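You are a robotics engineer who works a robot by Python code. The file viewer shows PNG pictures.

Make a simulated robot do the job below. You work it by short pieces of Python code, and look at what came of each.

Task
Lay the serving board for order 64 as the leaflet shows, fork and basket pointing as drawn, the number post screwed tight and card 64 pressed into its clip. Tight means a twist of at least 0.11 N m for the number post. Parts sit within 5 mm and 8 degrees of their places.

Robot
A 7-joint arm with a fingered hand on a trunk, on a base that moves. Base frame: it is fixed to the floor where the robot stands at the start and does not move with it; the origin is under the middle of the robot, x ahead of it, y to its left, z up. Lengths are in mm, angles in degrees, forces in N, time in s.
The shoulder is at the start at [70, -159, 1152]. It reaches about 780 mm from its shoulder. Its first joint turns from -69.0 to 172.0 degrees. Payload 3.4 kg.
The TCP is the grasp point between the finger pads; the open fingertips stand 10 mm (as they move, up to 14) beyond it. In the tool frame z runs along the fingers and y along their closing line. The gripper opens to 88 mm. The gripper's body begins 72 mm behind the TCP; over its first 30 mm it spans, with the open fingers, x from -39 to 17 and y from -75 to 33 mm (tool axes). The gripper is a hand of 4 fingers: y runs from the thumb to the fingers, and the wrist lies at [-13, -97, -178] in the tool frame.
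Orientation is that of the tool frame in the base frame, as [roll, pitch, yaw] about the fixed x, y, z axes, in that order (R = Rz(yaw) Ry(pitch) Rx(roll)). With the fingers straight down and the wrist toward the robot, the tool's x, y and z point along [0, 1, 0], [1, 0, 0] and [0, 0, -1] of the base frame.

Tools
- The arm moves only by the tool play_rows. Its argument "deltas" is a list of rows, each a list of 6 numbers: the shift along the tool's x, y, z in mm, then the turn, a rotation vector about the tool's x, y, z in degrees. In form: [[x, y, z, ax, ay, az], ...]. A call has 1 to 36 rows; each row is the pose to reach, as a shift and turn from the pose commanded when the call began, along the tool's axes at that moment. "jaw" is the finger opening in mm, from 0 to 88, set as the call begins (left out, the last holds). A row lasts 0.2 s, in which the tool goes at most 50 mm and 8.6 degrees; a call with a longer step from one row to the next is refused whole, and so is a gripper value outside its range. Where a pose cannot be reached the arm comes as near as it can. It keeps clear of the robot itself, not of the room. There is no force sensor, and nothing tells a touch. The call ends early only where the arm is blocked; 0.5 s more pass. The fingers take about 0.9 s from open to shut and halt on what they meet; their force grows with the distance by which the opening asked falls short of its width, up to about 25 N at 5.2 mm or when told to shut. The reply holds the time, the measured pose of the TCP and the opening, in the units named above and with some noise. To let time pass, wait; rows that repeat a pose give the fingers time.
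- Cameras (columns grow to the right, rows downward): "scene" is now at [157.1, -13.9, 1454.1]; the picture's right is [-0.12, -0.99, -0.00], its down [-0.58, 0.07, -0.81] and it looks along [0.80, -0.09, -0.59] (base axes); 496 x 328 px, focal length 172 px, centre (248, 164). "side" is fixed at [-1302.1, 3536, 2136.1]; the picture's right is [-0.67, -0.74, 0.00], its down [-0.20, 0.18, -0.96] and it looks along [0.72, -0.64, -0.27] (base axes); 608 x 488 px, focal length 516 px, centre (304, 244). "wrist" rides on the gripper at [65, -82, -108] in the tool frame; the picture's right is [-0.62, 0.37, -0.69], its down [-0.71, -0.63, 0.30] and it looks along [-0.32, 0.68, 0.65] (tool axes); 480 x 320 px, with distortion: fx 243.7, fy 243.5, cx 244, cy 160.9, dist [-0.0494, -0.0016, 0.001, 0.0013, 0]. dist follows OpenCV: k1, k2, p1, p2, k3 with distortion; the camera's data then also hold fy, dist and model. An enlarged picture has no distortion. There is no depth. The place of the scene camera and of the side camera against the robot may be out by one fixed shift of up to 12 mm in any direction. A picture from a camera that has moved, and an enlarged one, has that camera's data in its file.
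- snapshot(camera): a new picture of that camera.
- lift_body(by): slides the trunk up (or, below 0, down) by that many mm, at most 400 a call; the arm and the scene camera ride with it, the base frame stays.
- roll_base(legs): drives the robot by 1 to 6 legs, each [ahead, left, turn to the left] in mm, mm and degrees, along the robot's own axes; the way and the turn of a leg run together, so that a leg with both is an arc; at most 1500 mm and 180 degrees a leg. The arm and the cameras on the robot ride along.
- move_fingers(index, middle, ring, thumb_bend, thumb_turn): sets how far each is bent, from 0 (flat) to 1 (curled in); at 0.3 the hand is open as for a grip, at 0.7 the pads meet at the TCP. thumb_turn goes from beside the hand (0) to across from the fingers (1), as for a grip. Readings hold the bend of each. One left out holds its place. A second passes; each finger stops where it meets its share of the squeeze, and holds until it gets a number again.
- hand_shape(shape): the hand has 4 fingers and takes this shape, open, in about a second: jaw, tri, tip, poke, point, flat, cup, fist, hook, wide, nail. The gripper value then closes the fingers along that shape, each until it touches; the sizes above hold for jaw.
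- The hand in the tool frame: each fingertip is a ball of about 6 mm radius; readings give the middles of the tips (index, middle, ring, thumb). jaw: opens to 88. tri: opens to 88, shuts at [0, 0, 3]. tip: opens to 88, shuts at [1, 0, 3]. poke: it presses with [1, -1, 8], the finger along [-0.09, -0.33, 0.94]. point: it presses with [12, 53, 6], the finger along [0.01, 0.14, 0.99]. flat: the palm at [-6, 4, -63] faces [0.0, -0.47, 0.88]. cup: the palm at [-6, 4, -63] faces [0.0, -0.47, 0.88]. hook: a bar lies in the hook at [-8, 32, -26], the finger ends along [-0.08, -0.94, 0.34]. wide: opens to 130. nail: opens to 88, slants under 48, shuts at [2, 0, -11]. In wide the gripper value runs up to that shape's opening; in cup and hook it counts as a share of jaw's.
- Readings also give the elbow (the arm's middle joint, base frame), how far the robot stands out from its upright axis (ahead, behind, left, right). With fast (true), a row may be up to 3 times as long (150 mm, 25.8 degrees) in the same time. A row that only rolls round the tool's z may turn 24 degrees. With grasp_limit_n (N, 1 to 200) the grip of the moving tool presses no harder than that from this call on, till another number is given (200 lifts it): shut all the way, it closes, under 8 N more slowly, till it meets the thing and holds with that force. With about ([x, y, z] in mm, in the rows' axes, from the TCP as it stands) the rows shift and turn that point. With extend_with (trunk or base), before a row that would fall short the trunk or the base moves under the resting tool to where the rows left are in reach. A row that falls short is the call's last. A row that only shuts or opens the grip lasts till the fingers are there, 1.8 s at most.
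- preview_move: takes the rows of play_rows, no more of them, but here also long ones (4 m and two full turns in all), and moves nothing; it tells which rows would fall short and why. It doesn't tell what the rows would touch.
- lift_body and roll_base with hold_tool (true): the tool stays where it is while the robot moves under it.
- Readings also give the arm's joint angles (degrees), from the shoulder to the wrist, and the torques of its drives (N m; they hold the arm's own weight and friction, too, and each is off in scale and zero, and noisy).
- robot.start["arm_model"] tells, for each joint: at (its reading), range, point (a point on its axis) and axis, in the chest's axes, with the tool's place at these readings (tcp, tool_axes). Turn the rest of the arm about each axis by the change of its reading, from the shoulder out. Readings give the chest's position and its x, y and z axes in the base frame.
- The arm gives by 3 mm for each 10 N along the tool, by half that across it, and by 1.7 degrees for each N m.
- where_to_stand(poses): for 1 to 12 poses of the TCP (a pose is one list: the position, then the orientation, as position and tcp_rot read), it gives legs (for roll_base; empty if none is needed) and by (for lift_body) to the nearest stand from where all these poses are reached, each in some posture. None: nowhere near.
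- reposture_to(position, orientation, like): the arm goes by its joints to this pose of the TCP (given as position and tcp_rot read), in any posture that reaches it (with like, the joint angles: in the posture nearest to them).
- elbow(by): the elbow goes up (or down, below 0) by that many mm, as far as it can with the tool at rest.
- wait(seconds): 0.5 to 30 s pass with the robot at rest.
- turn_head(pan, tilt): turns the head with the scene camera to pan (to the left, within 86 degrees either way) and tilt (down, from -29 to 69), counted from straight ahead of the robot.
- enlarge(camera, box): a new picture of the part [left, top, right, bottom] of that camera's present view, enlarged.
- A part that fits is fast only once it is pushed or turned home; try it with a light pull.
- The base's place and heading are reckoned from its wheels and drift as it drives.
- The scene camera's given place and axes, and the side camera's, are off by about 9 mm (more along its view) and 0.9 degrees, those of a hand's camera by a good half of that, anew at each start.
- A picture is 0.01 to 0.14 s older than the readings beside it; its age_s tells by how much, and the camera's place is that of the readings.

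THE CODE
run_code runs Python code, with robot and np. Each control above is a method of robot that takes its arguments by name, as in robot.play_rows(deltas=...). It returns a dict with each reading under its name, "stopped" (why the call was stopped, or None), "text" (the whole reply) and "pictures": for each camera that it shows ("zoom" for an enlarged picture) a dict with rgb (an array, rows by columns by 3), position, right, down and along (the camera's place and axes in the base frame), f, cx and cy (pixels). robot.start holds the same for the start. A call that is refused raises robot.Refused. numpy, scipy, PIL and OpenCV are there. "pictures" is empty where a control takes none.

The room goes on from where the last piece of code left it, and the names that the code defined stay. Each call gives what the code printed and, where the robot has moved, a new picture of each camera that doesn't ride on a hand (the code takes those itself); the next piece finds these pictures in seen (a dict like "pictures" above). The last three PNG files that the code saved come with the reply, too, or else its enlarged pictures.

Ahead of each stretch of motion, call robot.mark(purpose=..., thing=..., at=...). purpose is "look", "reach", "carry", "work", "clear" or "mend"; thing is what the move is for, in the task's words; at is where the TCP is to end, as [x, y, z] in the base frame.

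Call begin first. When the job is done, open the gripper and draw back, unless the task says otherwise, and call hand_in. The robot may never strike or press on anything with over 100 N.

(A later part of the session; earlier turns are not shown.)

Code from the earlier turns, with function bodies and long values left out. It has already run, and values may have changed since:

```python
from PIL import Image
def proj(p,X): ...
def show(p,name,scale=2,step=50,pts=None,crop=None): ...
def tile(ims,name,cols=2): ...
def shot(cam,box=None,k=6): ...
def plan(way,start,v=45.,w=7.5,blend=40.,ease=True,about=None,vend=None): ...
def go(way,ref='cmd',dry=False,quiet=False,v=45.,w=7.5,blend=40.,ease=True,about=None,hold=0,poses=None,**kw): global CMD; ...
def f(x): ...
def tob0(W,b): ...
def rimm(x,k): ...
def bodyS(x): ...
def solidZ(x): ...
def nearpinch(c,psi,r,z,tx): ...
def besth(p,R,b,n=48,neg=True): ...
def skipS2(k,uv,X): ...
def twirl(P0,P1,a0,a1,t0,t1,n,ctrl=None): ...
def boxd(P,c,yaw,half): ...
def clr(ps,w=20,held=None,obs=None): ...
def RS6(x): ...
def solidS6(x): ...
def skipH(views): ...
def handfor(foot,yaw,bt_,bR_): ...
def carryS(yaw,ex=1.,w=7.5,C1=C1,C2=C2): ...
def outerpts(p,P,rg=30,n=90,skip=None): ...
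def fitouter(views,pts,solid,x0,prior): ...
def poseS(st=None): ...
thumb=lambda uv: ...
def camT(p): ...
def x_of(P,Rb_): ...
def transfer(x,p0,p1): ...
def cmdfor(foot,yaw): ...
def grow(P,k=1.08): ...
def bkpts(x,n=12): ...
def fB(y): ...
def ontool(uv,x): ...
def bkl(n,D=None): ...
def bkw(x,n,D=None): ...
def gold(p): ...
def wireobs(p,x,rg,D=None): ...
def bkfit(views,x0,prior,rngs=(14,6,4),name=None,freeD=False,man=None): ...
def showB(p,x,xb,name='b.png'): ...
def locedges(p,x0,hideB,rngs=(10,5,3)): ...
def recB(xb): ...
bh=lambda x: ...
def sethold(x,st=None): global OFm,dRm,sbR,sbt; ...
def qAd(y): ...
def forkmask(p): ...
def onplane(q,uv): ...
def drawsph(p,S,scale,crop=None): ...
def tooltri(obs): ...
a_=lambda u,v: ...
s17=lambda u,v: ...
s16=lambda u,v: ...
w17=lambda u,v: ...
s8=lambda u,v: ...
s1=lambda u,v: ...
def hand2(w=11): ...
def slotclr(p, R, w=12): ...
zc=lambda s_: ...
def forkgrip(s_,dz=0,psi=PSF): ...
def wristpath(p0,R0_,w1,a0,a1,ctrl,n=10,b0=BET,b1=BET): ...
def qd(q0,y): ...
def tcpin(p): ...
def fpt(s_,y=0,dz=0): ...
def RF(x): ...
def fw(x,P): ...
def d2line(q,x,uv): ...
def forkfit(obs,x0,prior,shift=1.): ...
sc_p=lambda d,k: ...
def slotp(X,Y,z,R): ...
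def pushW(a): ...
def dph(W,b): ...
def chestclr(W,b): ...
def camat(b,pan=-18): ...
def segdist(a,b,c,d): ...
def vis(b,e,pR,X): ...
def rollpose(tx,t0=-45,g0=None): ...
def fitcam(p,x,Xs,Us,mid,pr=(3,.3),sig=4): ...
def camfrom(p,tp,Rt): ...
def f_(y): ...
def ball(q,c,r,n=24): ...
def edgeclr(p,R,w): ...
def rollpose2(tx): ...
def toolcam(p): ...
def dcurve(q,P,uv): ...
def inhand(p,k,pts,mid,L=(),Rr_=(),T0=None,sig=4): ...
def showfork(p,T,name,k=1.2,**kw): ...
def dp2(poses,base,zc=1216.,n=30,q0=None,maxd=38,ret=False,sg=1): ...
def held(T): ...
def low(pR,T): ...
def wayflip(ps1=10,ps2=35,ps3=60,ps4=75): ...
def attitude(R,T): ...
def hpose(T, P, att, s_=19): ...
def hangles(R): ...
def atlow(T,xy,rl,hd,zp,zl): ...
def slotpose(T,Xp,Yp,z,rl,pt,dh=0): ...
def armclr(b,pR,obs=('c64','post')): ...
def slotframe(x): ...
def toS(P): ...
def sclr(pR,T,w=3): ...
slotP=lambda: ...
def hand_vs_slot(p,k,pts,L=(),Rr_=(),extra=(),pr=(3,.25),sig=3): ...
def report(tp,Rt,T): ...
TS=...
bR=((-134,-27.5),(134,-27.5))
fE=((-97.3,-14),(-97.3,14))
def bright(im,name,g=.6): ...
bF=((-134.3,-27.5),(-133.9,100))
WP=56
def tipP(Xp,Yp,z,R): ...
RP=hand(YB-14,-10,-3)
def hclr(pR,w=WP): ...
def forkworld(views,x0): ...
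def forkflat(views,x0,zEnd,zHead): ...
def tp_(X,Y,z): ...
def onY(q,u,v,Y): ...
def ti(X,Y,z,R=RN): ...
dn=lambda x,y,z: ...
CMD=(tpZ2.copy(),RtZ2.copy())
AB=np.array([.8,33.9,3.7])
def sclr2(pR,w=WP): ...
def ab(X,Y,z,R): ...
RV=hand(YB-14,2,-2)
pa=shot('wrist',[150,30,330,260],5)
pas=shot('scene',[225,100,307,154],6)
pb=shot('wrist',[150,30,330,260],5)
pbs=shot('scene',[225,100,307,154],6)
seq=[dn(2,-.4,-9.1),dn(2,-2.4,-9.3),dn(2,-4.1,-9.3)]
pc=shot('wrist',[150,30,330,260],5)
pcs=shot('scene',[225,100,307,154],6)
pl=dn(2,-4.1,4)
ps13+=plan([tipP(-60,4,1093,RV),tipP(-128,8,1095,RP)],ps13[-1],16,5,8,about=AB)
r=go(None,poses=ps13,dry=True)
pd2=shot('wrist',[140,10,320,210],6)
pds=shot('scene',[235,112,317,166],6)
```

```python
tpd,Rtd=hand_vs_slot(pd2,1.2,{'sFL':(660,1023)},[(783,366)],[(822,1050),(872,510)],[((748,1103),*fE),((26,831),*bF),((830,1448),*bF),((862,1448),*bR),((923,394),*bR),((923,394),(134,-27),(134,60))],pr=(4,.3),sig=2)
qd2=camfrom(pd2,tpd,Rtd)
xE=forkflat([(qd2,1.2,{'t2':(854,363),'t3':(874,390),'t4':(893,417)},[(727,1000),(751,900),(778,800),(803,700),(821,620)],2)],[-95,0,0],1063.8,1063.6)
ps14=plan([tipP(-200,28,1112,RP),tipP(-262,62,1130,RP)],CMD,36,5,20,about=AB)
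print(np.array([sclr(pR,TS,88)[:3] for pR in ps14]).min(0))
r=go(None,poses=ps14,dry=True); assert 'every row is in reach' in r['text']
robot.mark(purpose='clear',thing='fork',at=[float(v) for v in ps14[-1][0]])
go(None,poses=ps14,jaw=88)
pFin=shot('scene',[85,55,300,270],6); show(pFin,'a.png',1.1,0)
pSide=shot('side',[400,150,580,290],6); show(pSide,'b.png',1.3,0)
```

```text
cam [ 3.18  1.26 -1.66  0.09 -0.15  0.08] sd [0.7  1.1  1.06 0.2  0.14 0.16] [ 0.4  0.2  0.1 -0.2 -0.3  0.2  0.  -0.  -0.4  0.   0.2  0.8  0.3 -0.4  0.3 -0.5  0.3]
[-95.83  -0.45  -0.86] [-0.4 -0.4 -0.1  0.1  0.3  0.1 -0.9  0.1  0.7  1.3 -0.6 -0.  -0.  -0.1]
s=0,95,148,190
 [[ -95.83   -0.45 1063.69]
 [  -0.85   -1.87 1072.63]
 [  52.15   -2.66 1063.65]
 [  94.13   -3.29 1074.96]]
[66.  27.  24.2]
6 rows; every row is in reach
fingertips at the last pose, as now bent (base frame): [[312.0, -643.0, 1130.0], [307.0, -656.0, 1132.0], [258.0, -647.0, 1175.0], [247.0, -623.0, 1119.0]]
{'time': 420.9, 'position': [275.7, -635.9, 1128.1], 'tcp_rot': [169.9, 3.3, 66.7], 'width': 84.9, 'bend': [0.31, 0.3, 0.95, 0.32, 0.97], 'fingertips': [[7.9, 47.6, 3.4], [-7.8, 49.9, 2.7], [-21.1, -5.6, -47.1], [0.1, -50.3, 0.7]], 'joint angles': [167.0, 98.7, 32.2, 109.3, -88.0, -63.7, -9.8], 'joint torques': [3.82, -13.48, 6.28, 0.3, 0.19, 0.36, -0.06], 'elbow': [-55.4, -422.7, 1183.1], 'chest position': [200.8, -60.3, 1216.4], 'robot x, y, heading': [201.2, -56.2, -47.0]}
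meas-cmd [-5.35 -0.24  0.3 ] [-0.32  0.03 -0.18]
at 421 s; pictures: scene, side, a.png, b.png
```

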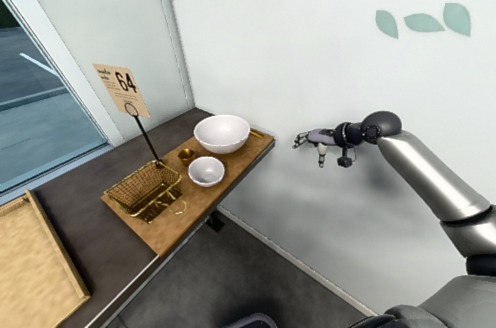

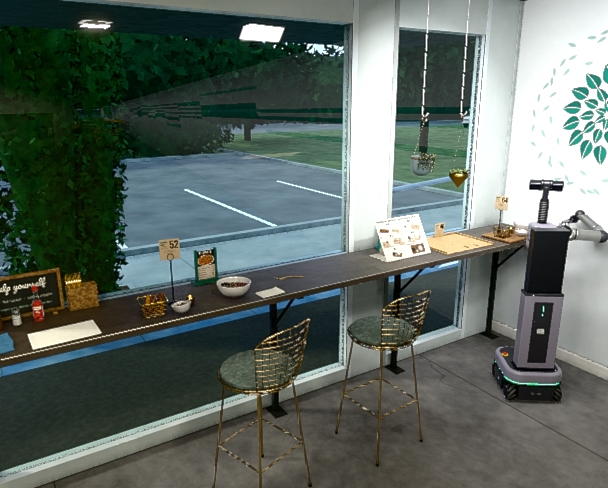

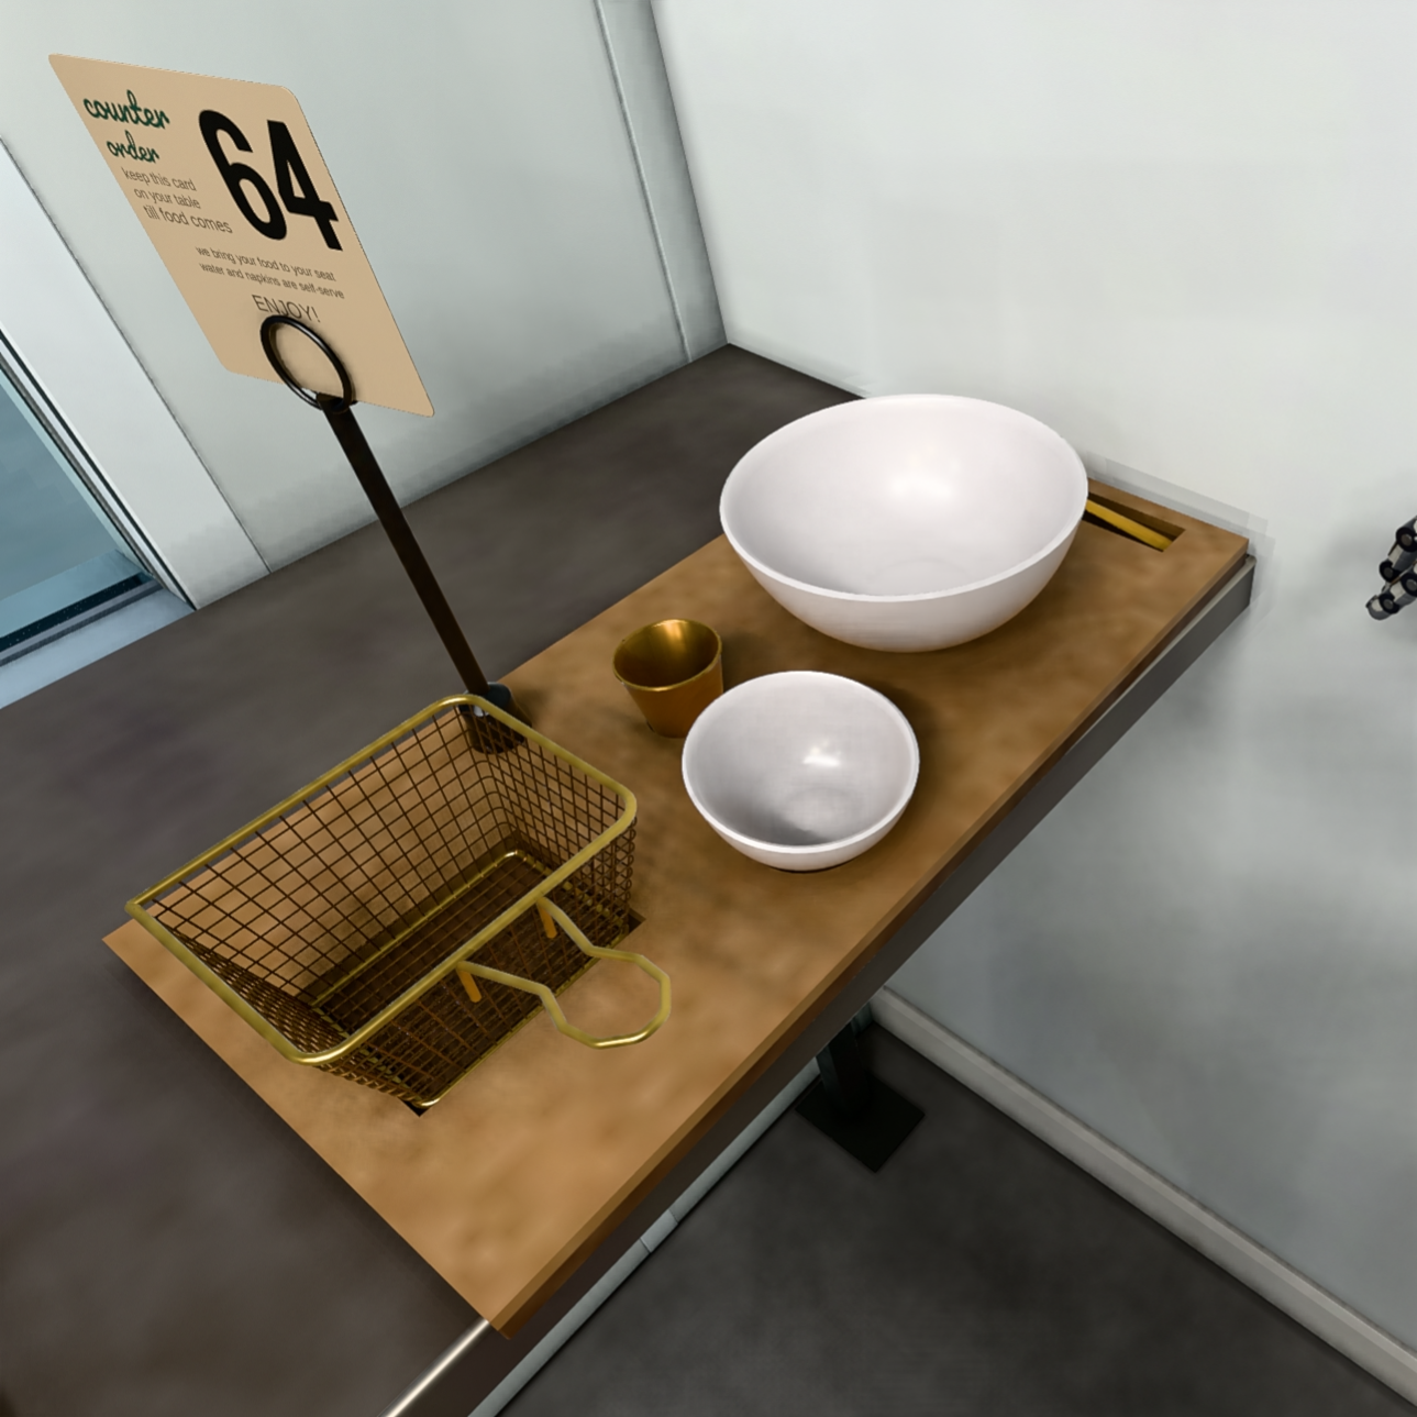

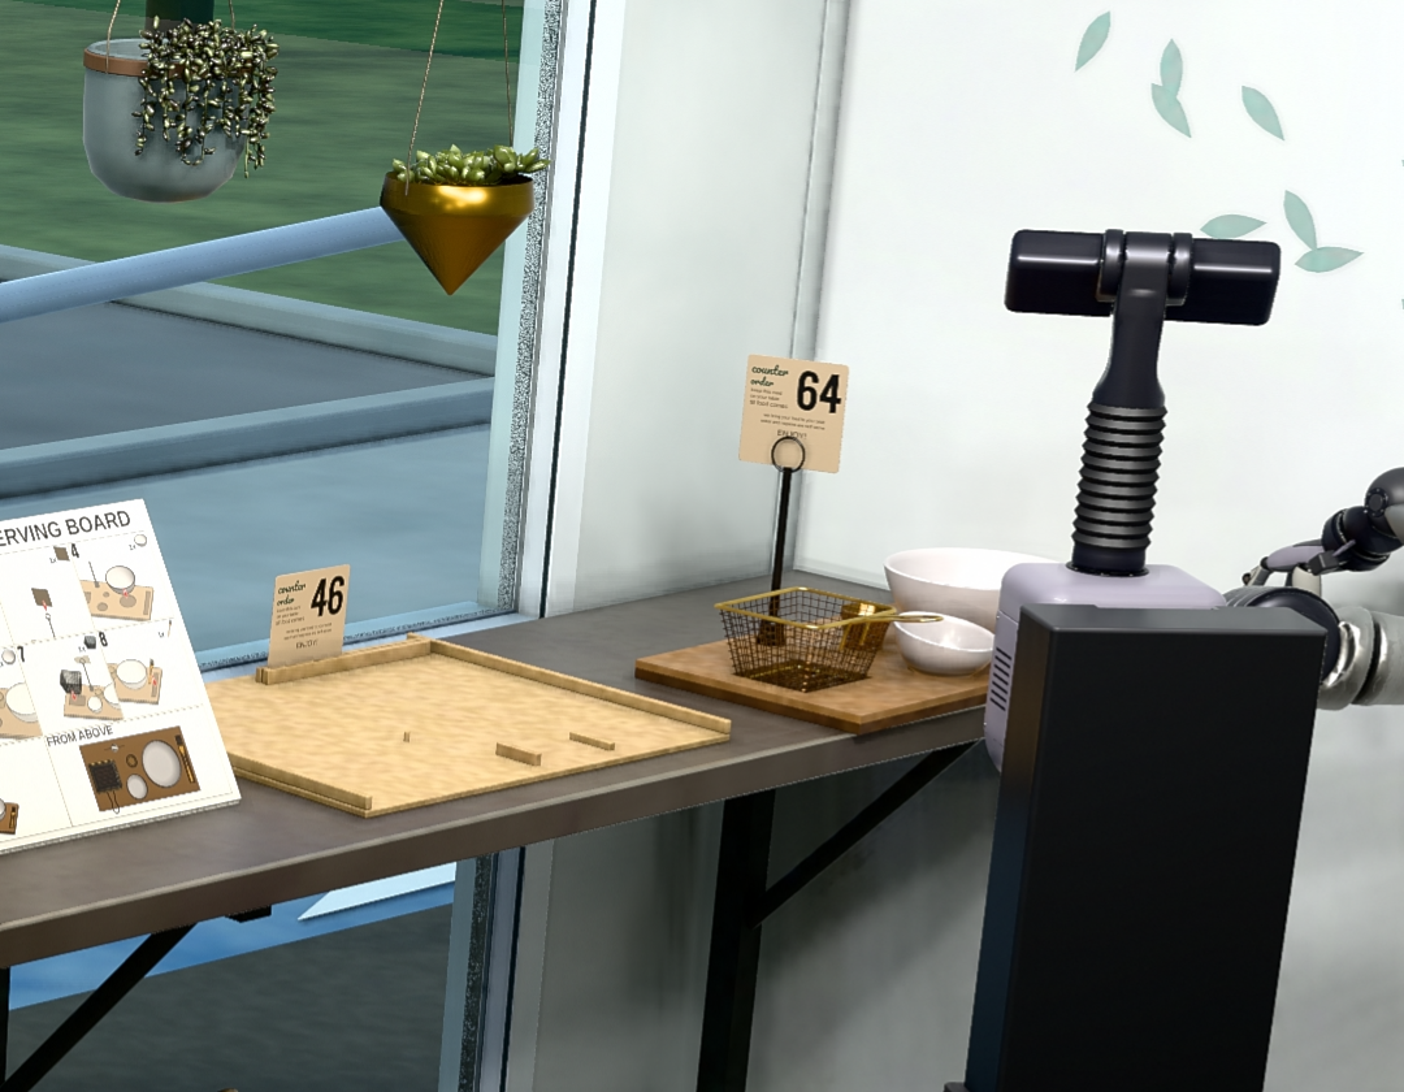

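Request:
hand_in()

```text
Handed in.
```

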